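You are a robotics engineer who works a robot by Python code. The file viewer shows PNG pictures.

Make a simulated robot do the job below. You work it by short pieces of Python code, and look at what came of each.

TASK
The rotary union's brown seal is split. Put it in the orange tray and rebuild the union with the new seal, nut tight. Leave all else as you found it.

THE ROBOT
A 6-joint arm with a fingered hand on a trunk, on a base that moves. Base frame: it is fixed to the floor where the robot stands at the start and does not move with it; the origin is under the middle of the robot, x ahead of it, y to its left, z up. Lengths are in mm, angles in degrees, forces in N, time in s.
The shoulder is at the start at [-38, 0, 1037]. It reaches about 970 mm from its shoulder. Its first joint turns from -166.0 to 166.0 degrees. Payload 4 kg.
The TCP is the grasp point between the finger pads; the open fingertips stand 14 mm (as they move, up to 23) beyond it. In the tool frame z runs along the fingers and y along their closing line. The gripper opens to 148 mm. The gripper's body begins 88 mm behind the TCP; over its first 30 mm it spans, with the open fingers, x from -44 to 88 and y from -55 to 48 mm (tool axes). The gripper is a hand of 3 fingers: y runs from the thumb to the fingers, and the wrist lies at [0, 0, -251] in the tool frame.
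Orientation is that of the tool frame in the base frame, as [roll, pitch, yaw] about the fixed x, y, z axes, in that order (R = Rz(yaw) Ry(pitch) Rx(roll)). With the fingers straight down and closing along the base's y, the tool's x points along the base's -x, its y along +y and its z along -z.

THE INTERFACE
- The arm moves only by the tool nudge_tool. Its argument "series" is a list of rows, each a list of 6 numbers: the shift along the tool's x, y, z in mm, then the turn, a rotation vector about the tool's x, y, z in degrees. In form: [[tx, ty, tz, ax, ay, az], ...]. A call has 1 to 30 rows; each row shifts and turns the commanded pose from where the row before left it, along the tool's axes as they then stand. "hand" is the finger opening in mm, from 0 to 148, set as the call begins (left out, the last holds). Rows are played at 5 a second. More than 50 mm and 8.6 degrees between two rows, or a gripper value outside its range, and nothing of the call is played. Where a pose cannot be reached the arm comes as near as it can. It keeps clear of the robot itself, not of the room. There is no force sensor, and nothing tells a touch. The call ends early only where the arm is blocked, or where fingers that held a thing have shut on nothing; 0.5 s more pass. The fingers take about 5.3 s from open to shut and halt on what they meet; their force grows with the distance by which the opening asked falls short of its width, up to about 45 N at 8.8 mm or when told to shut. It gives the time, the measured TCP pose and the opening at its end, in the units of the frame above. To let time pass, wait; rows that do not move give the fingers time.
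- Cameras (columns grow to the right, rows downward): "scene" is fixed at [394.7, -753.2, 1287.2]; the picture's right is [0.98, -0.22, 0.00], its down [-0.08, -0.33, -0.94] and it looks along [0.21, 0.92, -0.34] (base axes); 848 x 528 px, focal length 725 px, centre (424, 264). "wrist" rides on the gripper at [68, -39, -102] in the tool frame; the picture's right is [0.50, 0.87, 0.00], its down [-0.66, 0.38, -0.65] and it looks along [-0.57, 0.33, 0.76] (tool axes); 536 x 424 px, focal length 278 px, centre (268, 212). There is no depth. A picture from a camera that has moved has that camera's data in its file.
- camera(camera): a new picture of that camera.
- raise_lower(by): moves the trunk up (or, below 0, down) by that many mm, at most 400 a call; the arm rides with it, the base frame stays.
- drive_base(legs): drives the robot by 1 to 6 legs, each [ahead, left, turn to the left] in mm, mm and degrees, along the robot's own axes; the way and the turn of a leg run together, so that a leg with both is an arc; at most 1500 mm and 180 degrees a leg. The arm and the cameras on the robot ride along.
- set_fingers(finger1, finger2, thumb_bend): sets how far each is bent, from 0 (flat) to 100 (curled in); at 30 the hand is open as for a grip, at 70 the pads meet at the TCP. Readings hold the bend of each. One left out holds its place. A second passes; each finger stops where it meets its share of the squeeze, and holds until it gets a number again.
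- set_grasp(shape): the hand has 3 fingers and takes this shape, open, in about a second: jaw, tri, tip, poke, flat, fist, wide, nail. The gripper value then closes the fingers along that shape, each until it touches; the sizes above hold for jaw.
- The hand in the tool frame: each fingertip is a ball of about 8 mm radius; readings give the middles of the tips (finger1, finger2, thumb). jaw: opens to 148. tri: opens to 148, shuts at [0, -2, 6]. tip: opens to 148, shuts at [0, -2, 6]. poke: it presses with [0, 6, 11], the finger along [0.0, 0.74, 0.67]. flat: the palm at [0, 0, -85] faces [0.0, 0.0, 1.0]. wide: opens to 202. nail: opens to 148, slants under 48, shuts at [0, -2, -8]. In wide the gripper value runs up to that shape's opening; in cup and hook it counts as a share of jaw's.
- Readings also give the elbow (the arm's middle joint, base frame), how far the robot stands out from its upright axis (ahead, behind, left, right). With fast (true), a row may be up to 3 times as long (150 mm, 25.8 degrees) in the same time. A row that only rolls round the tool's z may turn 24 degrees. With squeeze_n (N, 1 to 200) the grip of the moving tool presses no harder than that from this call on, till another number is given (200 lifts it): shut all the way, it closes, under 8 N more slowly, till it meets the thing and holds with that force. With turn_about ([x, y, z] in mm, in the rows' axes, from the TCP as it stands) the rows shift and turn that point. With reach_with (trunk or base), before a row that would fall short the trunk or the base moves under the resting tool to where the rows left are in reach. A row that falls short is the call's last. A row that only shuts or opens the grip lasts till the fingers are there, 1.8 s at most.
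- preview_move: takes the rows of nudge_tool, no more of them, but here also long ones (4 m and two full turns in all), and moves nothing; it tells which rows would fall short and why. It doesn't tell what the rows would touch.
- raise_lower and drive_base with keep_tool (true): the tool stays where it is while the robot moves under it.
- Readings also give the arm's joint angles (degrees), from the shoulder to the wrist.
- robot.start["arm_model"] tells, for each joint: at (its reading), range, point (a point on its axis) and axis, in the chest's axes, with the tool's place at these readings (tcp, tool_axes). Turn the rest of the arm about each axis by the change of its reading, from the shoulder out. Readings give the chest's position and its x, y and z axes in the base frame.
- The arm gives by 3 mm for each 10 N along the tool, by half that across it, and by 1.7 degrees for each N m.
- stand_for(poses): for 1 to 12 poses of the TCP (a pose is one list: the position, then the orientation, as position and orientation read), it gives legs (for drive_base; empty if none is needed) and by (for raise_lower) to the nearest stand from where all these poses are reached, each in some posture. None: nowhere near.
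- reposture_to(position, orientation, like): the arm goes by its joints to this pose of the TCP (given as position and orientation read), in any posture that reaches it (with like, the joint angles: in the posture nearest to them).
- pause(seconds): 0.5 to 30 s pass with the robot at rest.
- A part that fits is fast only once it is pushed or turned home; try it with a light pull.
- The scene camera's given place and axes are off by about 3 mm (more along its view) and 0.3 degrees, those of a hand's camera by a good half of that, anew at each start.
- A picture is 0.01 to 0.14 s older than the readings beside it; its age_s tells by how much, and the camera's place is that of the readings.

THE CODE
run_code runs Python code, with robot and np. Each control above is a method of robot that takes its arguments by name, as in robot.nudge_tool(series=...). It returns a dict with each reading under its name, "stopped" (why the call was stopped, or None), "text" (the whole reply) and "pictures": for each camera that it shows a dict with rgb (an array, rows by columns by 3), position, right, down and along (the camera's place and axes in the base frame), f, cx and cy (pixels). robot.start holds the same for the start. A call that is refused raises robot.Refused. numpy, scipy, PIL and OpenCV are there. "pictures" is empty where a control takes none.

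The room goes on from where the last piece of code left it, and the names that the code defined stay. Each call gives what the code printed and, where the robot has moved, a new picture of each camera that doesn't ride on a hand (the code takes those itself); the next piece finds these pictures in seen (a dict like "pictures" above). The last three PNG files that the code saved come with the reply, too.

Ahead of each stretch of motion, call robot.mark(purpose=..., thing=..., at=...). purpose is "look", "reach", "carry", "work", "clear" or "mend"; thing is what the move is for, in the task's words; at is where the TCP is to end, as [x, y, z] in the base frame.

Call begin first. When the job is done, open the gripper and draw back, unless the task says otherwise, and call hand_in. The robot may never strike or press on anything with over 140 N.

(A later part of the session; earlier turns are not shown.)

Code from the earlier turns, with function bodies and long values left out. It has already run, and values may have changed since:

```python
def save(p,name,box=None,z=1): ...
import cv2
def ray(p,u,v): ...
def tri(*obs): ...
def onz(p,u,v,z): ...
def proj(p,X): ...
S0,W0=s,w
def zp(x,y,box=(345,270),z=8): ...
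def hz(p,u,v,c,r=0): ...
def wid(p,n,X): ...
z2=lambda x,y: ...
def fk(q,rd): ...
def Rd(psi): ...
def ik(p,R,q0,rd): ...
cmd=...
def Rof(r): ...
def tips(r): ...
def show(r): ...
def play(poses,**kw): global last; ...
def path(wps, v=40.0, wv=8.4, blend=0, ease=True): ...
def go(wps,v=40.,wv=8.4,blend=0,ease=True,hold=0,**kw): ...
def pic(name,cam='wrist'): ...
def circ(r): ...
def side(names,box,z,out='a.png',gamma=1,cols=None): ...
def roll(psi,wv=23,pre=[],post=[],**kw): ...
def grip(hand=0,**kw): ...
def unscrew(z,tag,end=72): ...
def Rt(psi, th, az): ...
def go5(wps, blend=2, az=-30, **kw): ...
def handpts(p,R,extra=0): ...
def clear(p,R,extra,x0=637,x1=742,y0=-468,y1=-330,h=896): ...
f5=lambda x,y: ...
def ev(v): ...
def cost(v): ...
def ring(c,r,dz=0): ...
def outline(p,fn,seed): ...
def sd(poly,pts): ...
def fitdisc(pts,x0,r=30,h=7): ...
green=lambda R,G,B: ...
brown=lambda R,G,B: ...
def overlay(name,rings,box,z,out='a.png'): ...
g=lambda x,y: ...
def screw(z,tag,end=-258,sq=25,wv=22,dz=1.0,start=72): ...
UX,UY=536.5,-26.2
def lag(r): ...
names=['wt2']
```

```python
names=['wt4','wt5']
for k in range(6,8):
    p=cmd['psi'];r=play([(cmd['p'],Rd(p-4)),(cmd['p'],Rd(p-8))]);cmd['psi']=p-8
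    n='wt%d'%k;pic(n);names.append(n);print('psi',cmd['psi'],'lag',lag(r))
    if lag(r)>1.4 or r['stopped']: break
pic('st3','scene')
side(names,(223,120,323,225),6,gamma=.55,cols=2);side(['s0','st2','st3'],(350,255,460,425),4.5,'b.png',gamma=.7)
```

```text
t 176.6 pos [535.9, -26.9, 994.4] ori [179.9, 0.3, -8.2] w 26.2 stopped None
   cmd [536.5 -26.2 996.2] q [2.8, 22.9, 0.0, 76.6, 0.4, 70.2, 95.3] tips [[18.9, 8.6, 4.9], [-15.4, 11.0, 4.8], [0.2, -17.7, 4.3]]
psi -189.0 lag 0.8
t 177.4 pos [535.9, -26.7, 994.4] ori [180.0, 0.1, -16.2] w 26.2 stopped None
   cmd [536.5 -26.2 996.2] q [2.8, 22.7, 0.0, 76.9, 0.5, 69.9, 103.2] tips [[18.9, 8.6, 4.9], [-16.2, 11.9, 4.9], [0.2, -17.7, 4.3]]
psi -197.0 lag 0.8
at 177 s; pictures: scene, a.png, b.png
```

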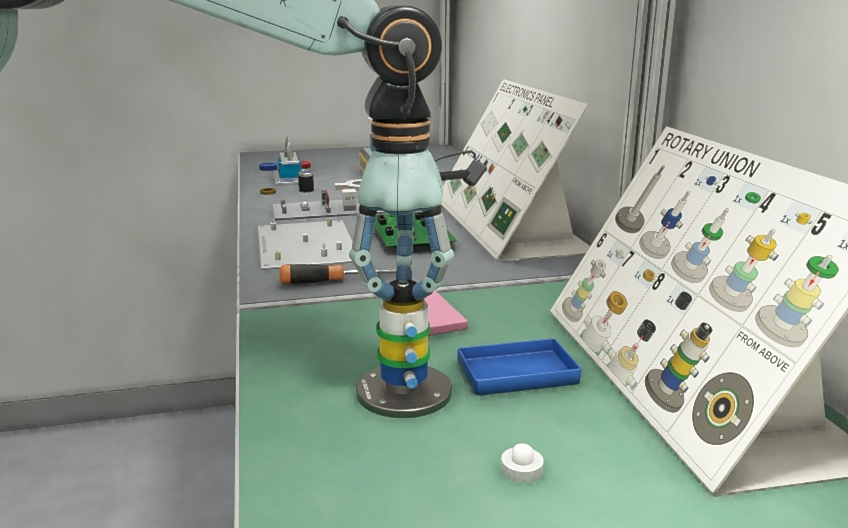

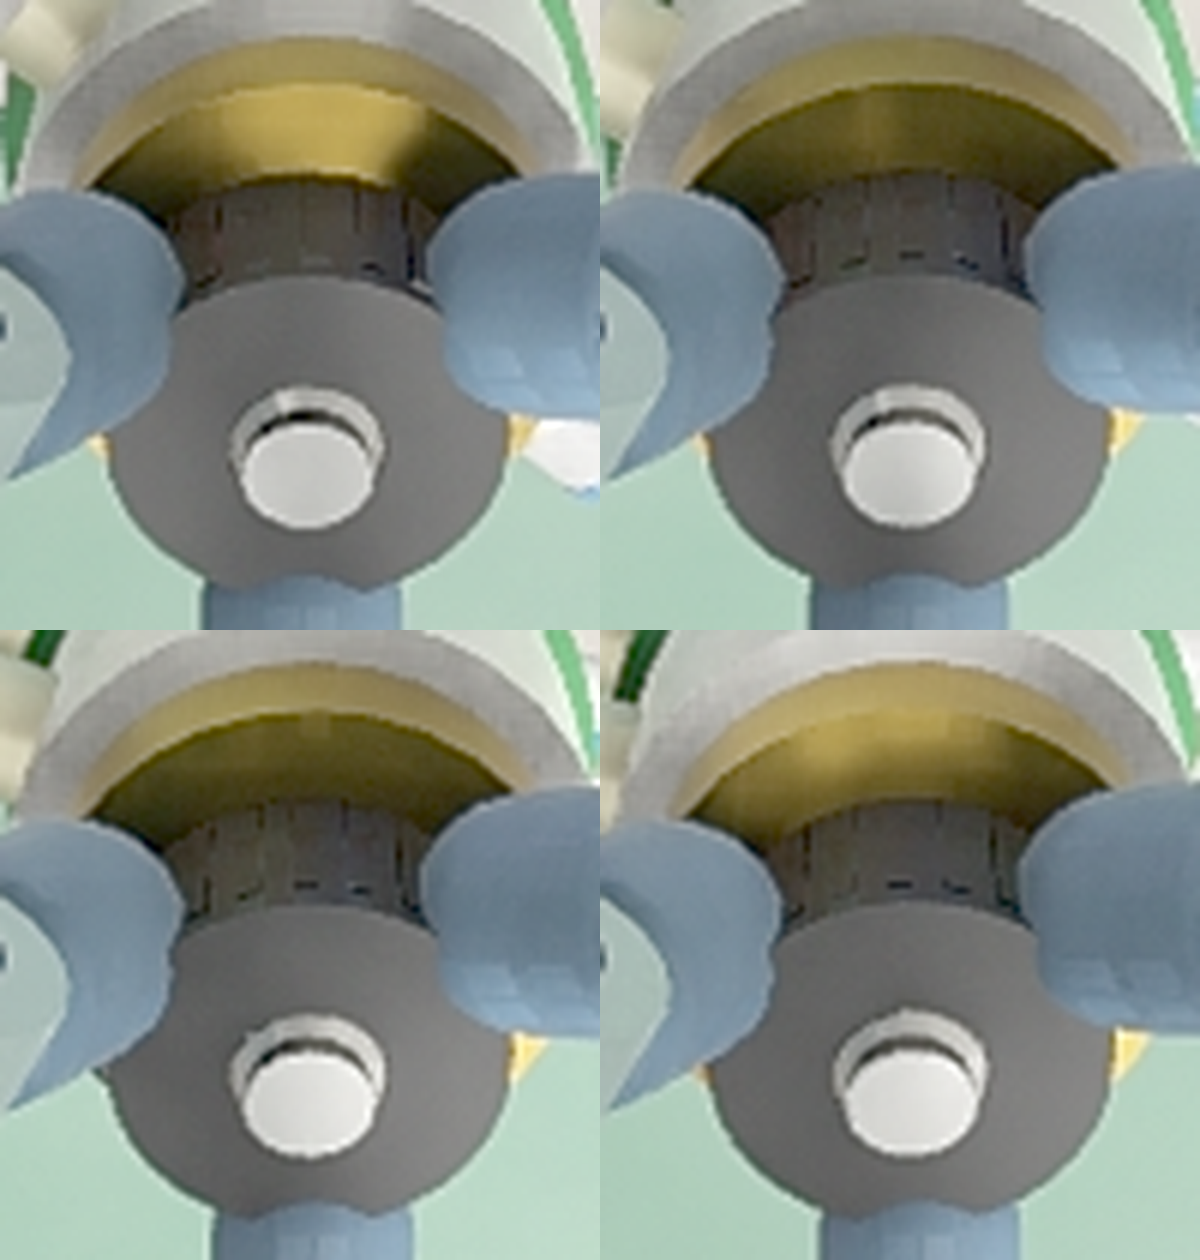

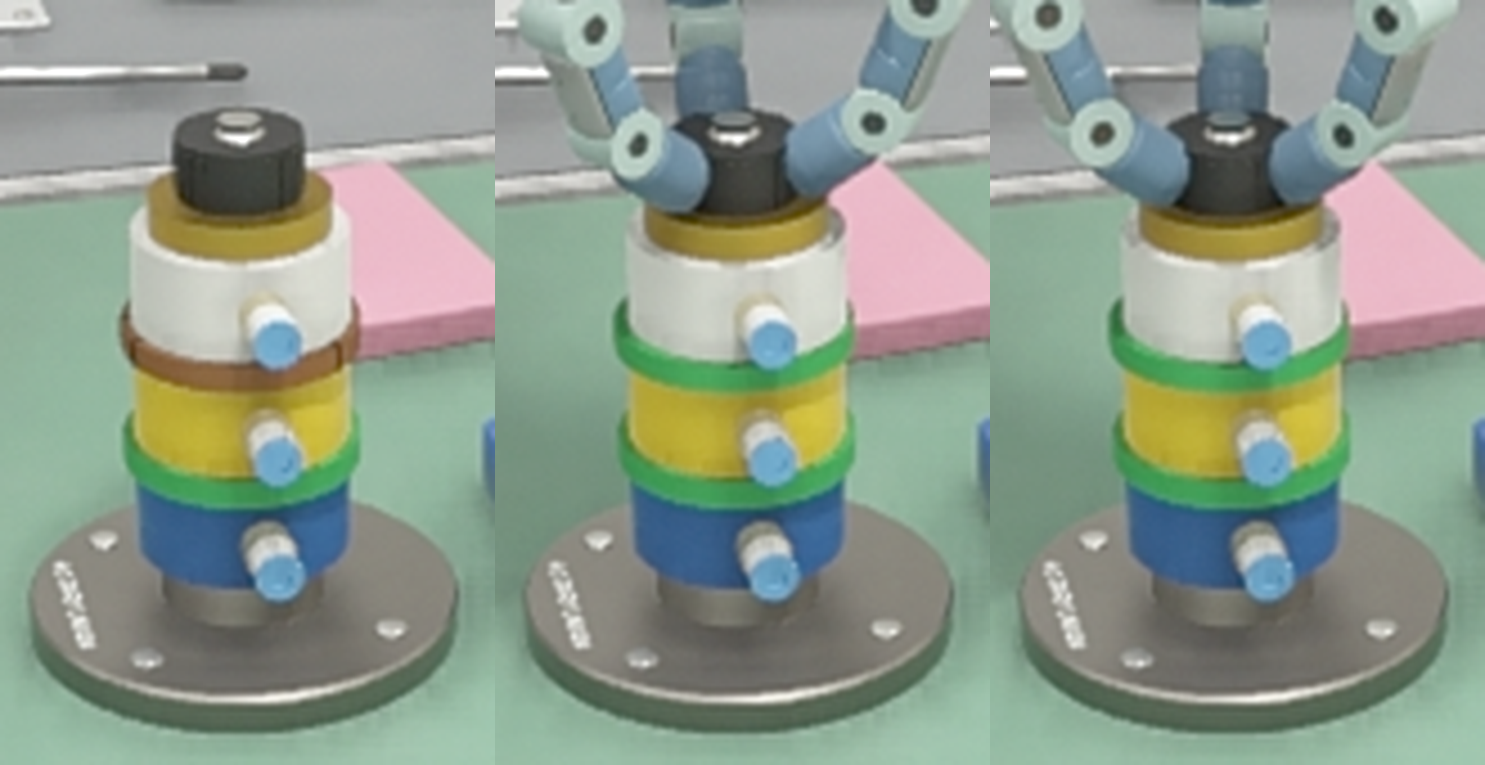

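```python
names=['wt7']
for k in range(8,11):
    p=cmd['psi'];r=play([(cmd['p'],Rd(p-4)),(cmd['p'],Rd(p-8))]);cmd['psi']=p-8
    n='wt%d'%k;pic(n);names.append(n);print('psi',cmd['psi'],'lag',lag(r))
    if lag(r)>1.4 or r['stopped']: break
pic('st4','scene')
side(names,(223,120,323,225),6,gamma=.55,cols=2);side(['s0','st3','st4'],(350,255,460,425),4.5,'b.png',gamma=.7)
```

```text
t 178.1 pos [536.2, -26.8, 994.4] ori [-179.8, 0.0, -23.7] w 26.2 stopped None
   cmd [536.5 -26.2 996.2] q [2.9, 22.7, 0.0, 77.0, 0.7, 69.8, 110.6] tips [[19.1, 7.7, 4.3], [-14.7, 12.1, 4.8], [-0.3, -19.1, 5.4]]
psi -205.0 lag 1.3
t 178.9 pos [536.3, -26.6, 994.3] ori [180.0, 0.3, -31.7] w 26.2 stopped None
   cmd [536.5 -26.2 996.2] q [2.8, 23.0, 0.0, 76.5, 0.6, 70.3, 118.8] tips [[19.1, 7.7, 4.3], [-14.7, 13.4, 4.8], [0.2, -18.0, 5.3]]
psi -213.0 lag 1.3
t 179.8 pos [537.0, -26.5, 995.3] ori [179.7, 0.1, -39.5] w 26.2 stopped None
   cmd [536.5 -26.2 996.2] q [2.7, 22.9, 0.0, 76.6, 0.3, 70.2, 126.8] tips [[19.1, 7.7, 4.3], [-14.7, 13.4, 4.8], [-0.4, -19.0, 5.1]]
psi -221.0 lag 1.5
at 180 s; pictures: scene, a.png, b.png
```

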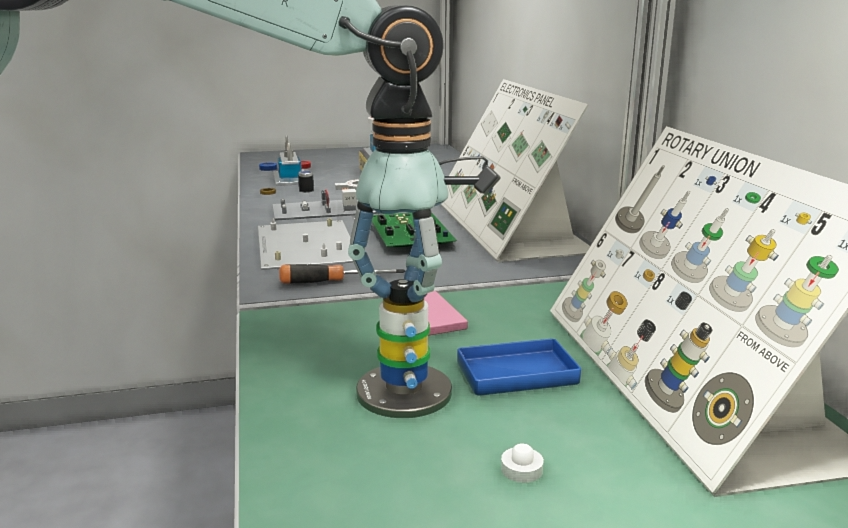

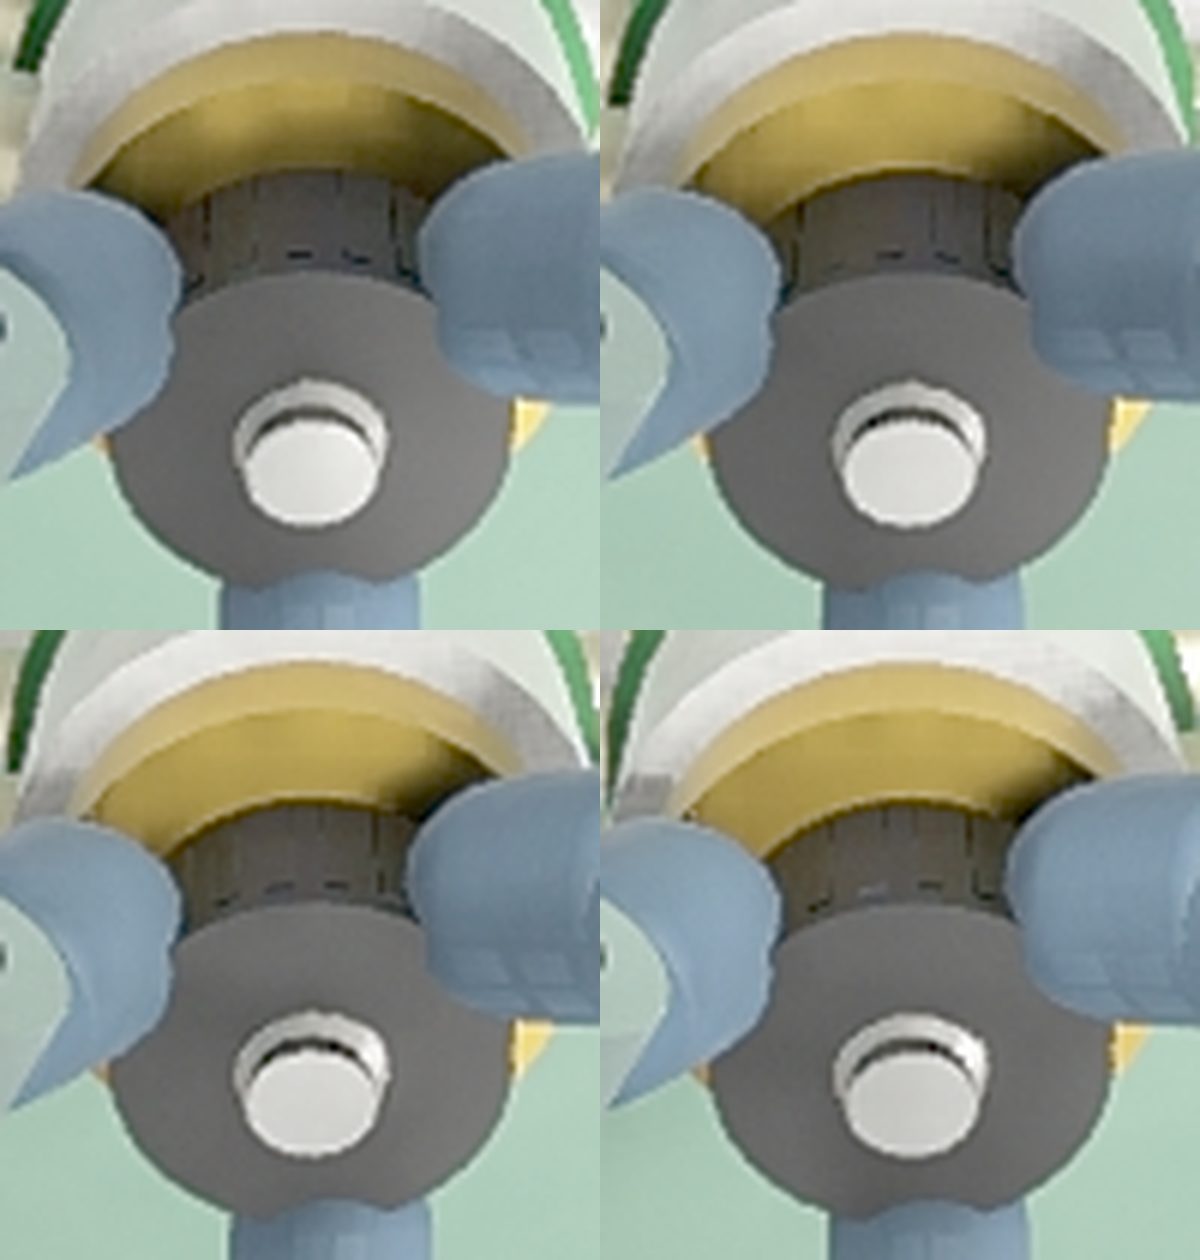

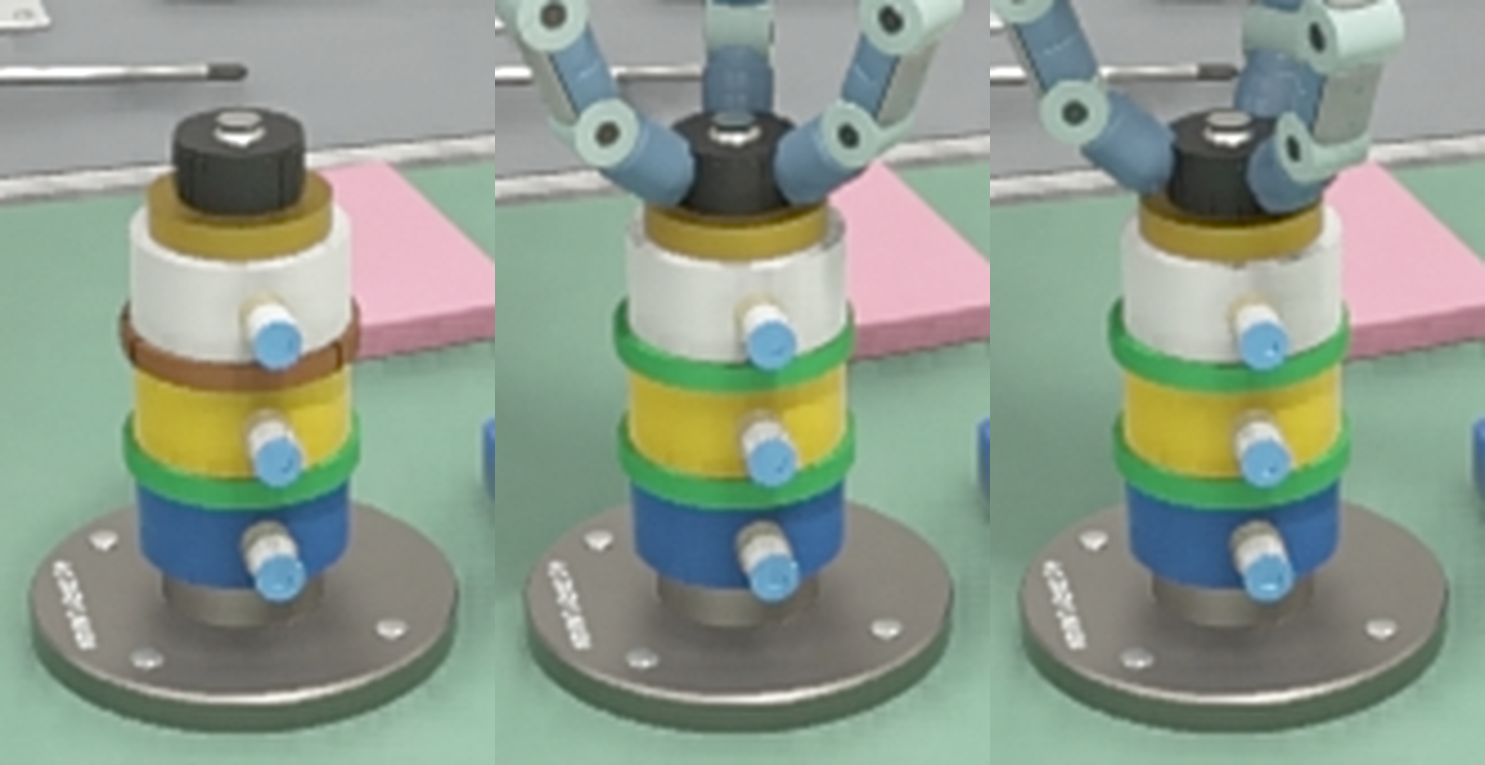

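```python
names=['wt10']
for k in range(11,13):
    p=cmd['psi'];r=play([(cmd['p'],Rd(p-4)),(cmd['p'],Rd(p-8))]);cmd['psi']=p-8
    n='wt%d'%k;pic(n);names.append(n);print('psi',cmd['psi'],'lag',lag(r))
    if lag(r)>2.2 or r['stopped']: break
pic('st5','scene')
side(names,(228,130,318,225),6,gamma=.55);side(['s0','st4','st5'],(365,270,445,400),6.5,'b.png',gamma=.7)
```

```text
t 180.7 pos [537.2, -26.5, 995.2] ori [179.9, 0.3, -47.2] w 26.2 stopped None
   cmd [536.5 -26.2 996.2] q [2.9, 23.0, 0.0, 76.5, 0.7, 70.3, 134.1] tips [[19.1, 7.7, 4.3], [-14.7, 13.4, 4.8], [-0.4, -19.0, 5.1]]
psi -229.0 lag 1.8
t 181.6 pos [537.4, -26.2, 995.4] ori [-180.0, 0.0, -55.1] w 26.2 stopped None
   cmd [536.5 -26.2 996.2] q [2.8, 22.7, 0.0, 76.9, 0.6, 69.8, 142.1] tips [[20.1, 7.1, 5.1], [-14.7, 13.4, 4.8], [0.3, -17.9, 5.2]]
psi -237.0 lag 1.9
at 182 s; pictures: scene, a.png, b.png
```

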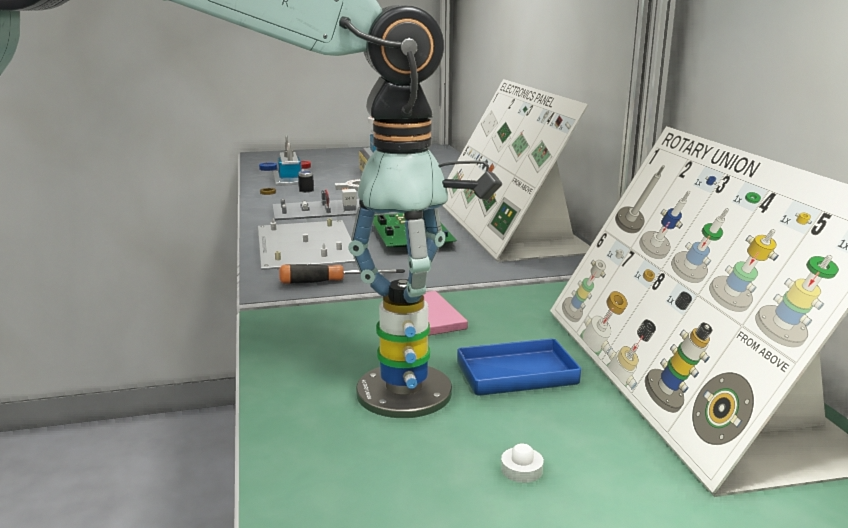

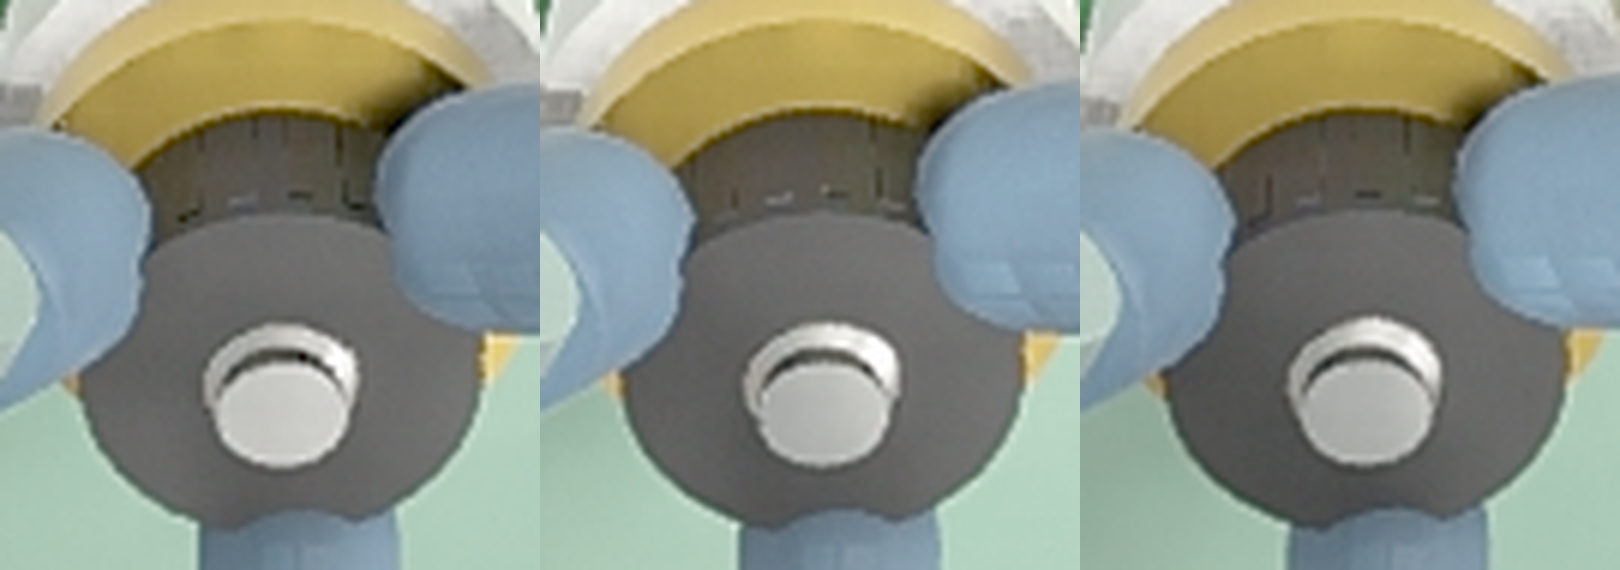

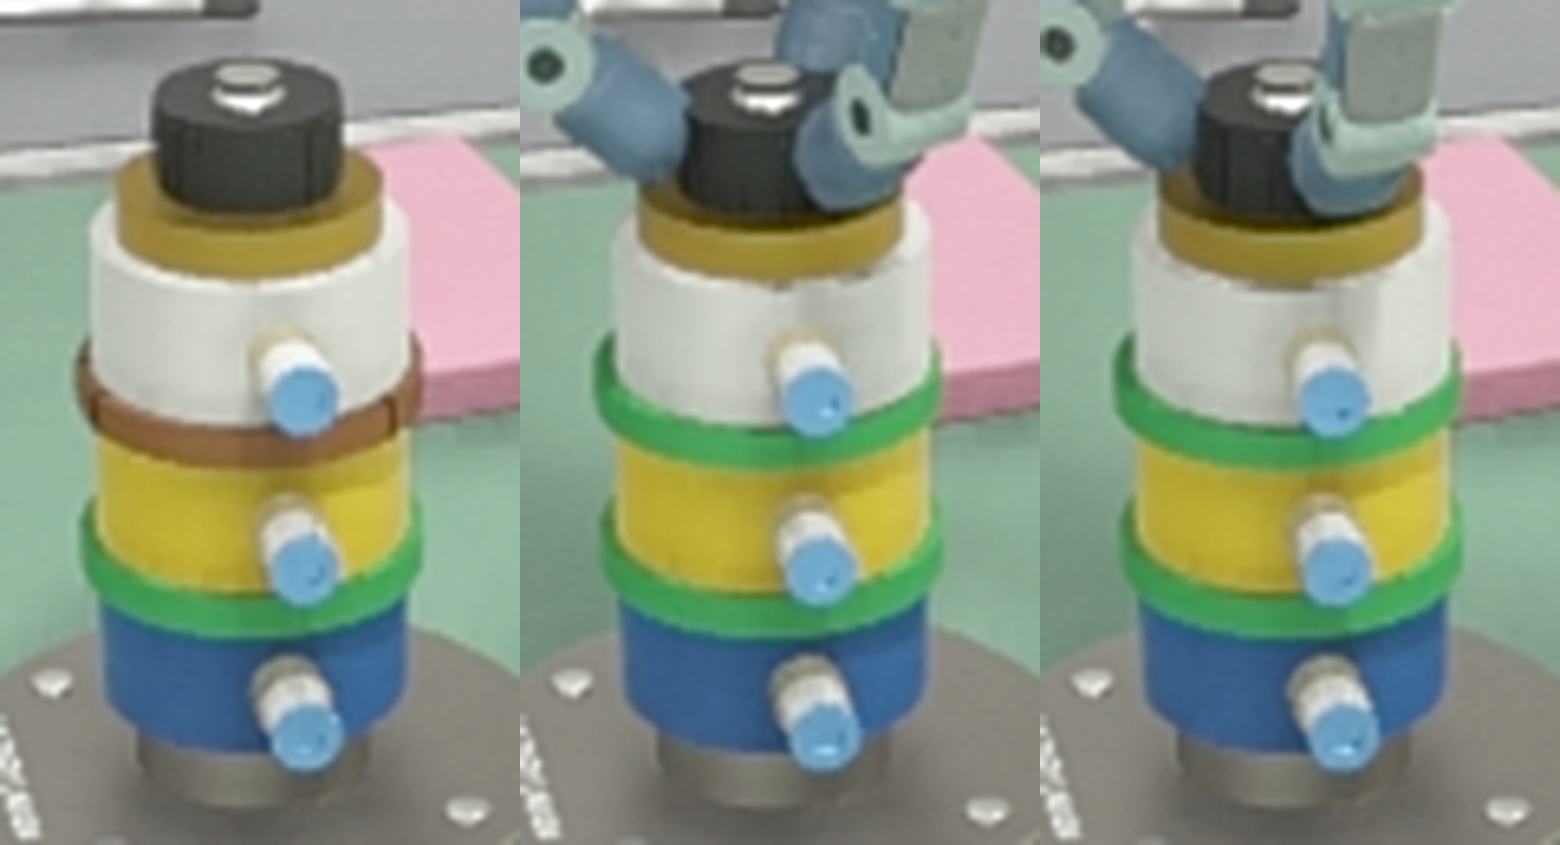

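```python
robot.mark(purpose='clear',thing='nut of the rotary union',at=[460,-27,1110])
r=grip(hand=46)
pic('wr')
r=go([(UX,UY,1035,-237,20),(515,-26,1080,-237,40),(460,-26,1110,-237,40)],blend=2,hand=90)
w=pic('wend');s=pic('send','scene')
side(['w3','wt12','wr'],(228,130,318,225),6,gamma=.55);side(['s0','send'],(350,270,460,425),7,'b.png',gamma=.7)
d=np.abs(cv2.GaussianBlur(s['rgb'],(3,3),0).astype(int)-cv2.GaussianBlur(S0['rgb'],(3,3),0)).max(-1)
save(np.clip(d*4,0,255).astype('uint8'),'c.png',None,1.3)
```

```text
t 182.7 pos [535.5, -25.5, 997.6] ori [-180.0, 0.0, -56.7] w 47.7 stopped None
   cmd [536.5 -26.2 996.2] q [2.8, 22.7, 0.0, 76.7, 0.5, 70.0, 143.8] tips [[27.2, 15.1, 5.6], [-27.5, 16.2, 4.3], [-0.4, -31.2, 6.0]]
t 184.6 pos [459.3, -25.7, 1110.7] ori [-180.0, 0.0, -56.7] w 89.3 stopped None
   cmd [ 460.  -26. 1110.] q [3.5, 7.2, 0.0, 82.3, 0.6, 79.8, 143.2] tips [[46.0, 26.3, 5.6], [-45.5, 26.8, 7.1], [0.1, -52.7, 5.8]]
at 185 s; pictures: scene, a.png, b.png, c.png
```

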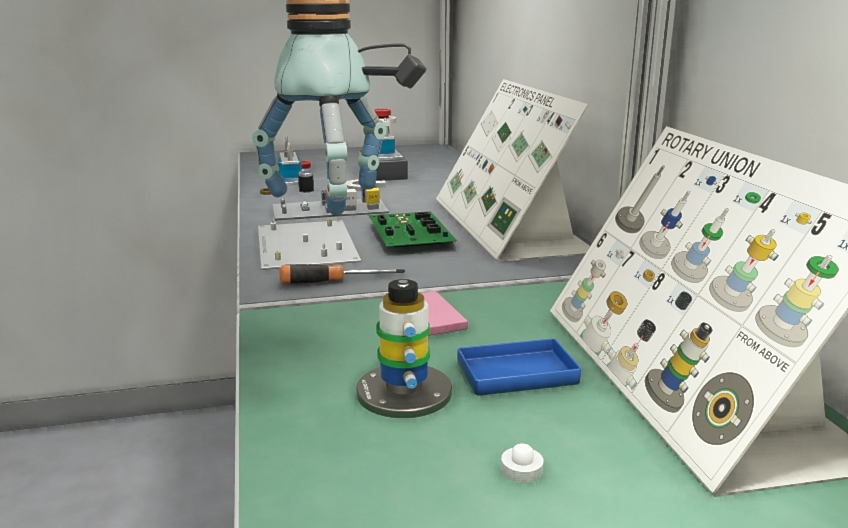

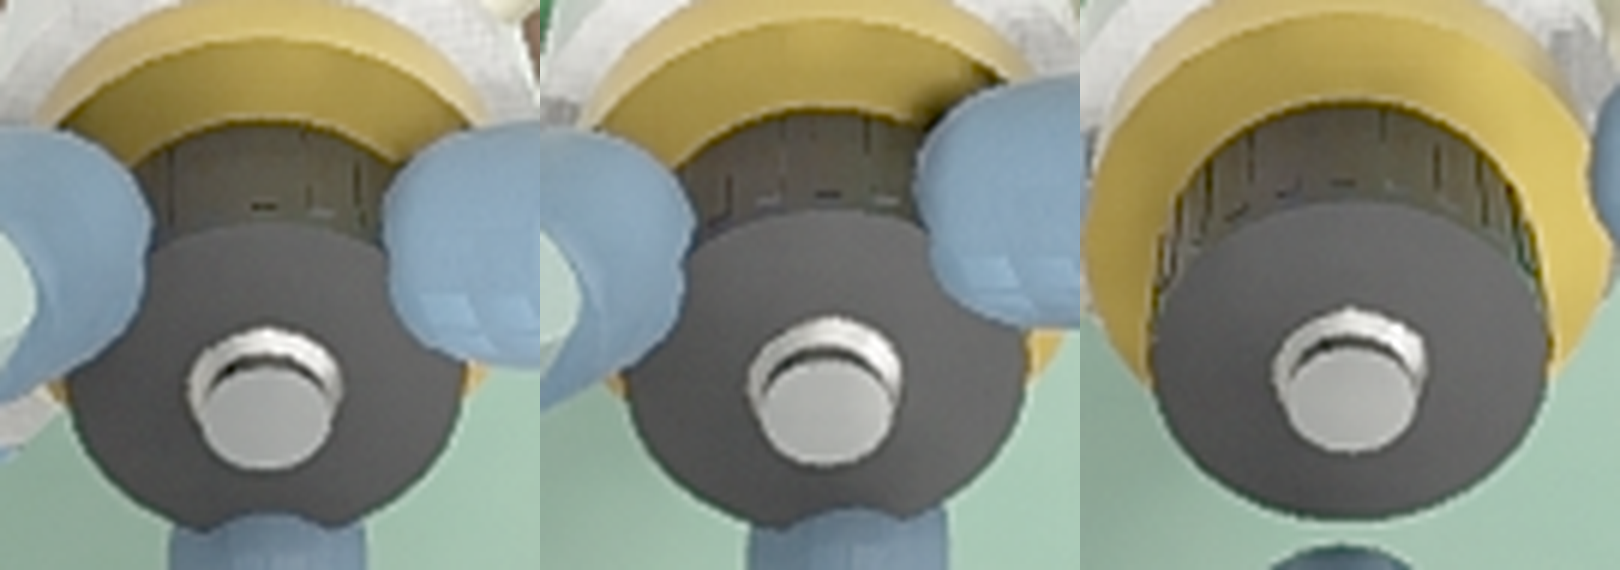

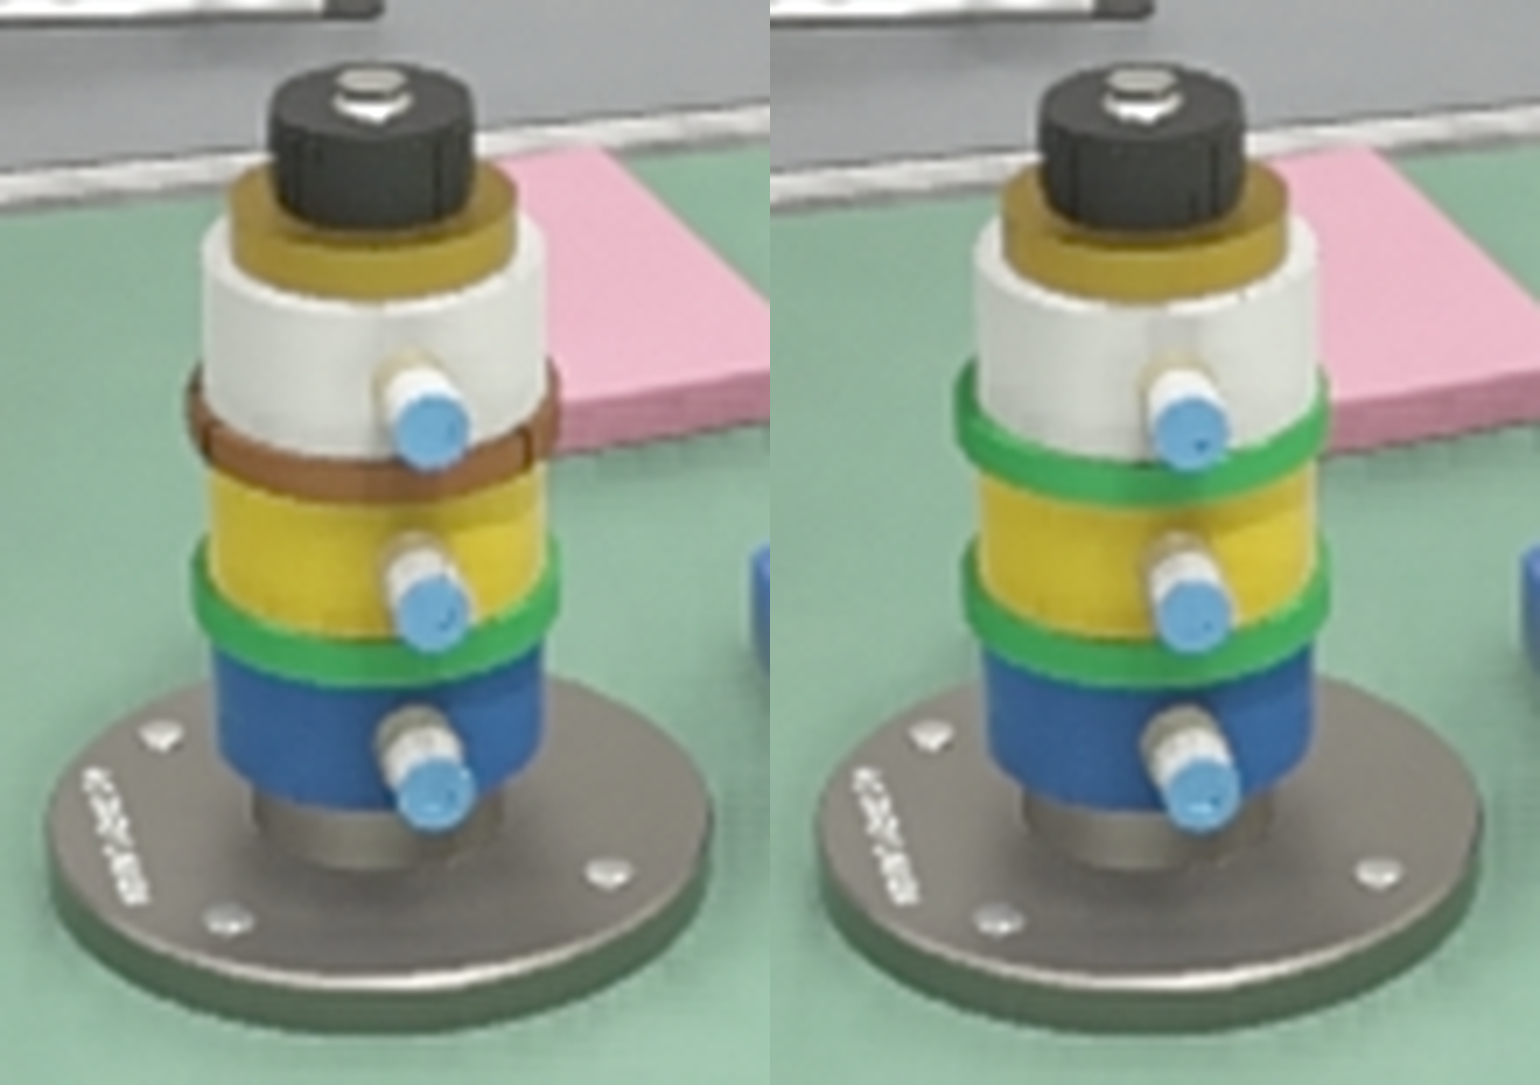

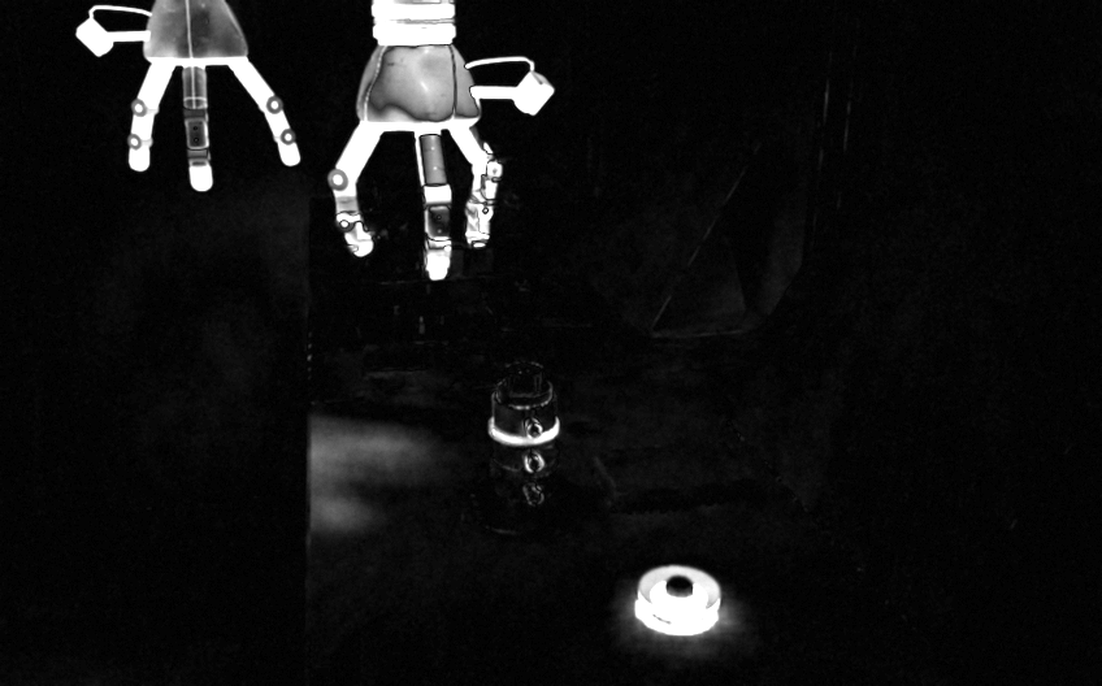

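Request:
hand_in()

```text
Handed in.
```

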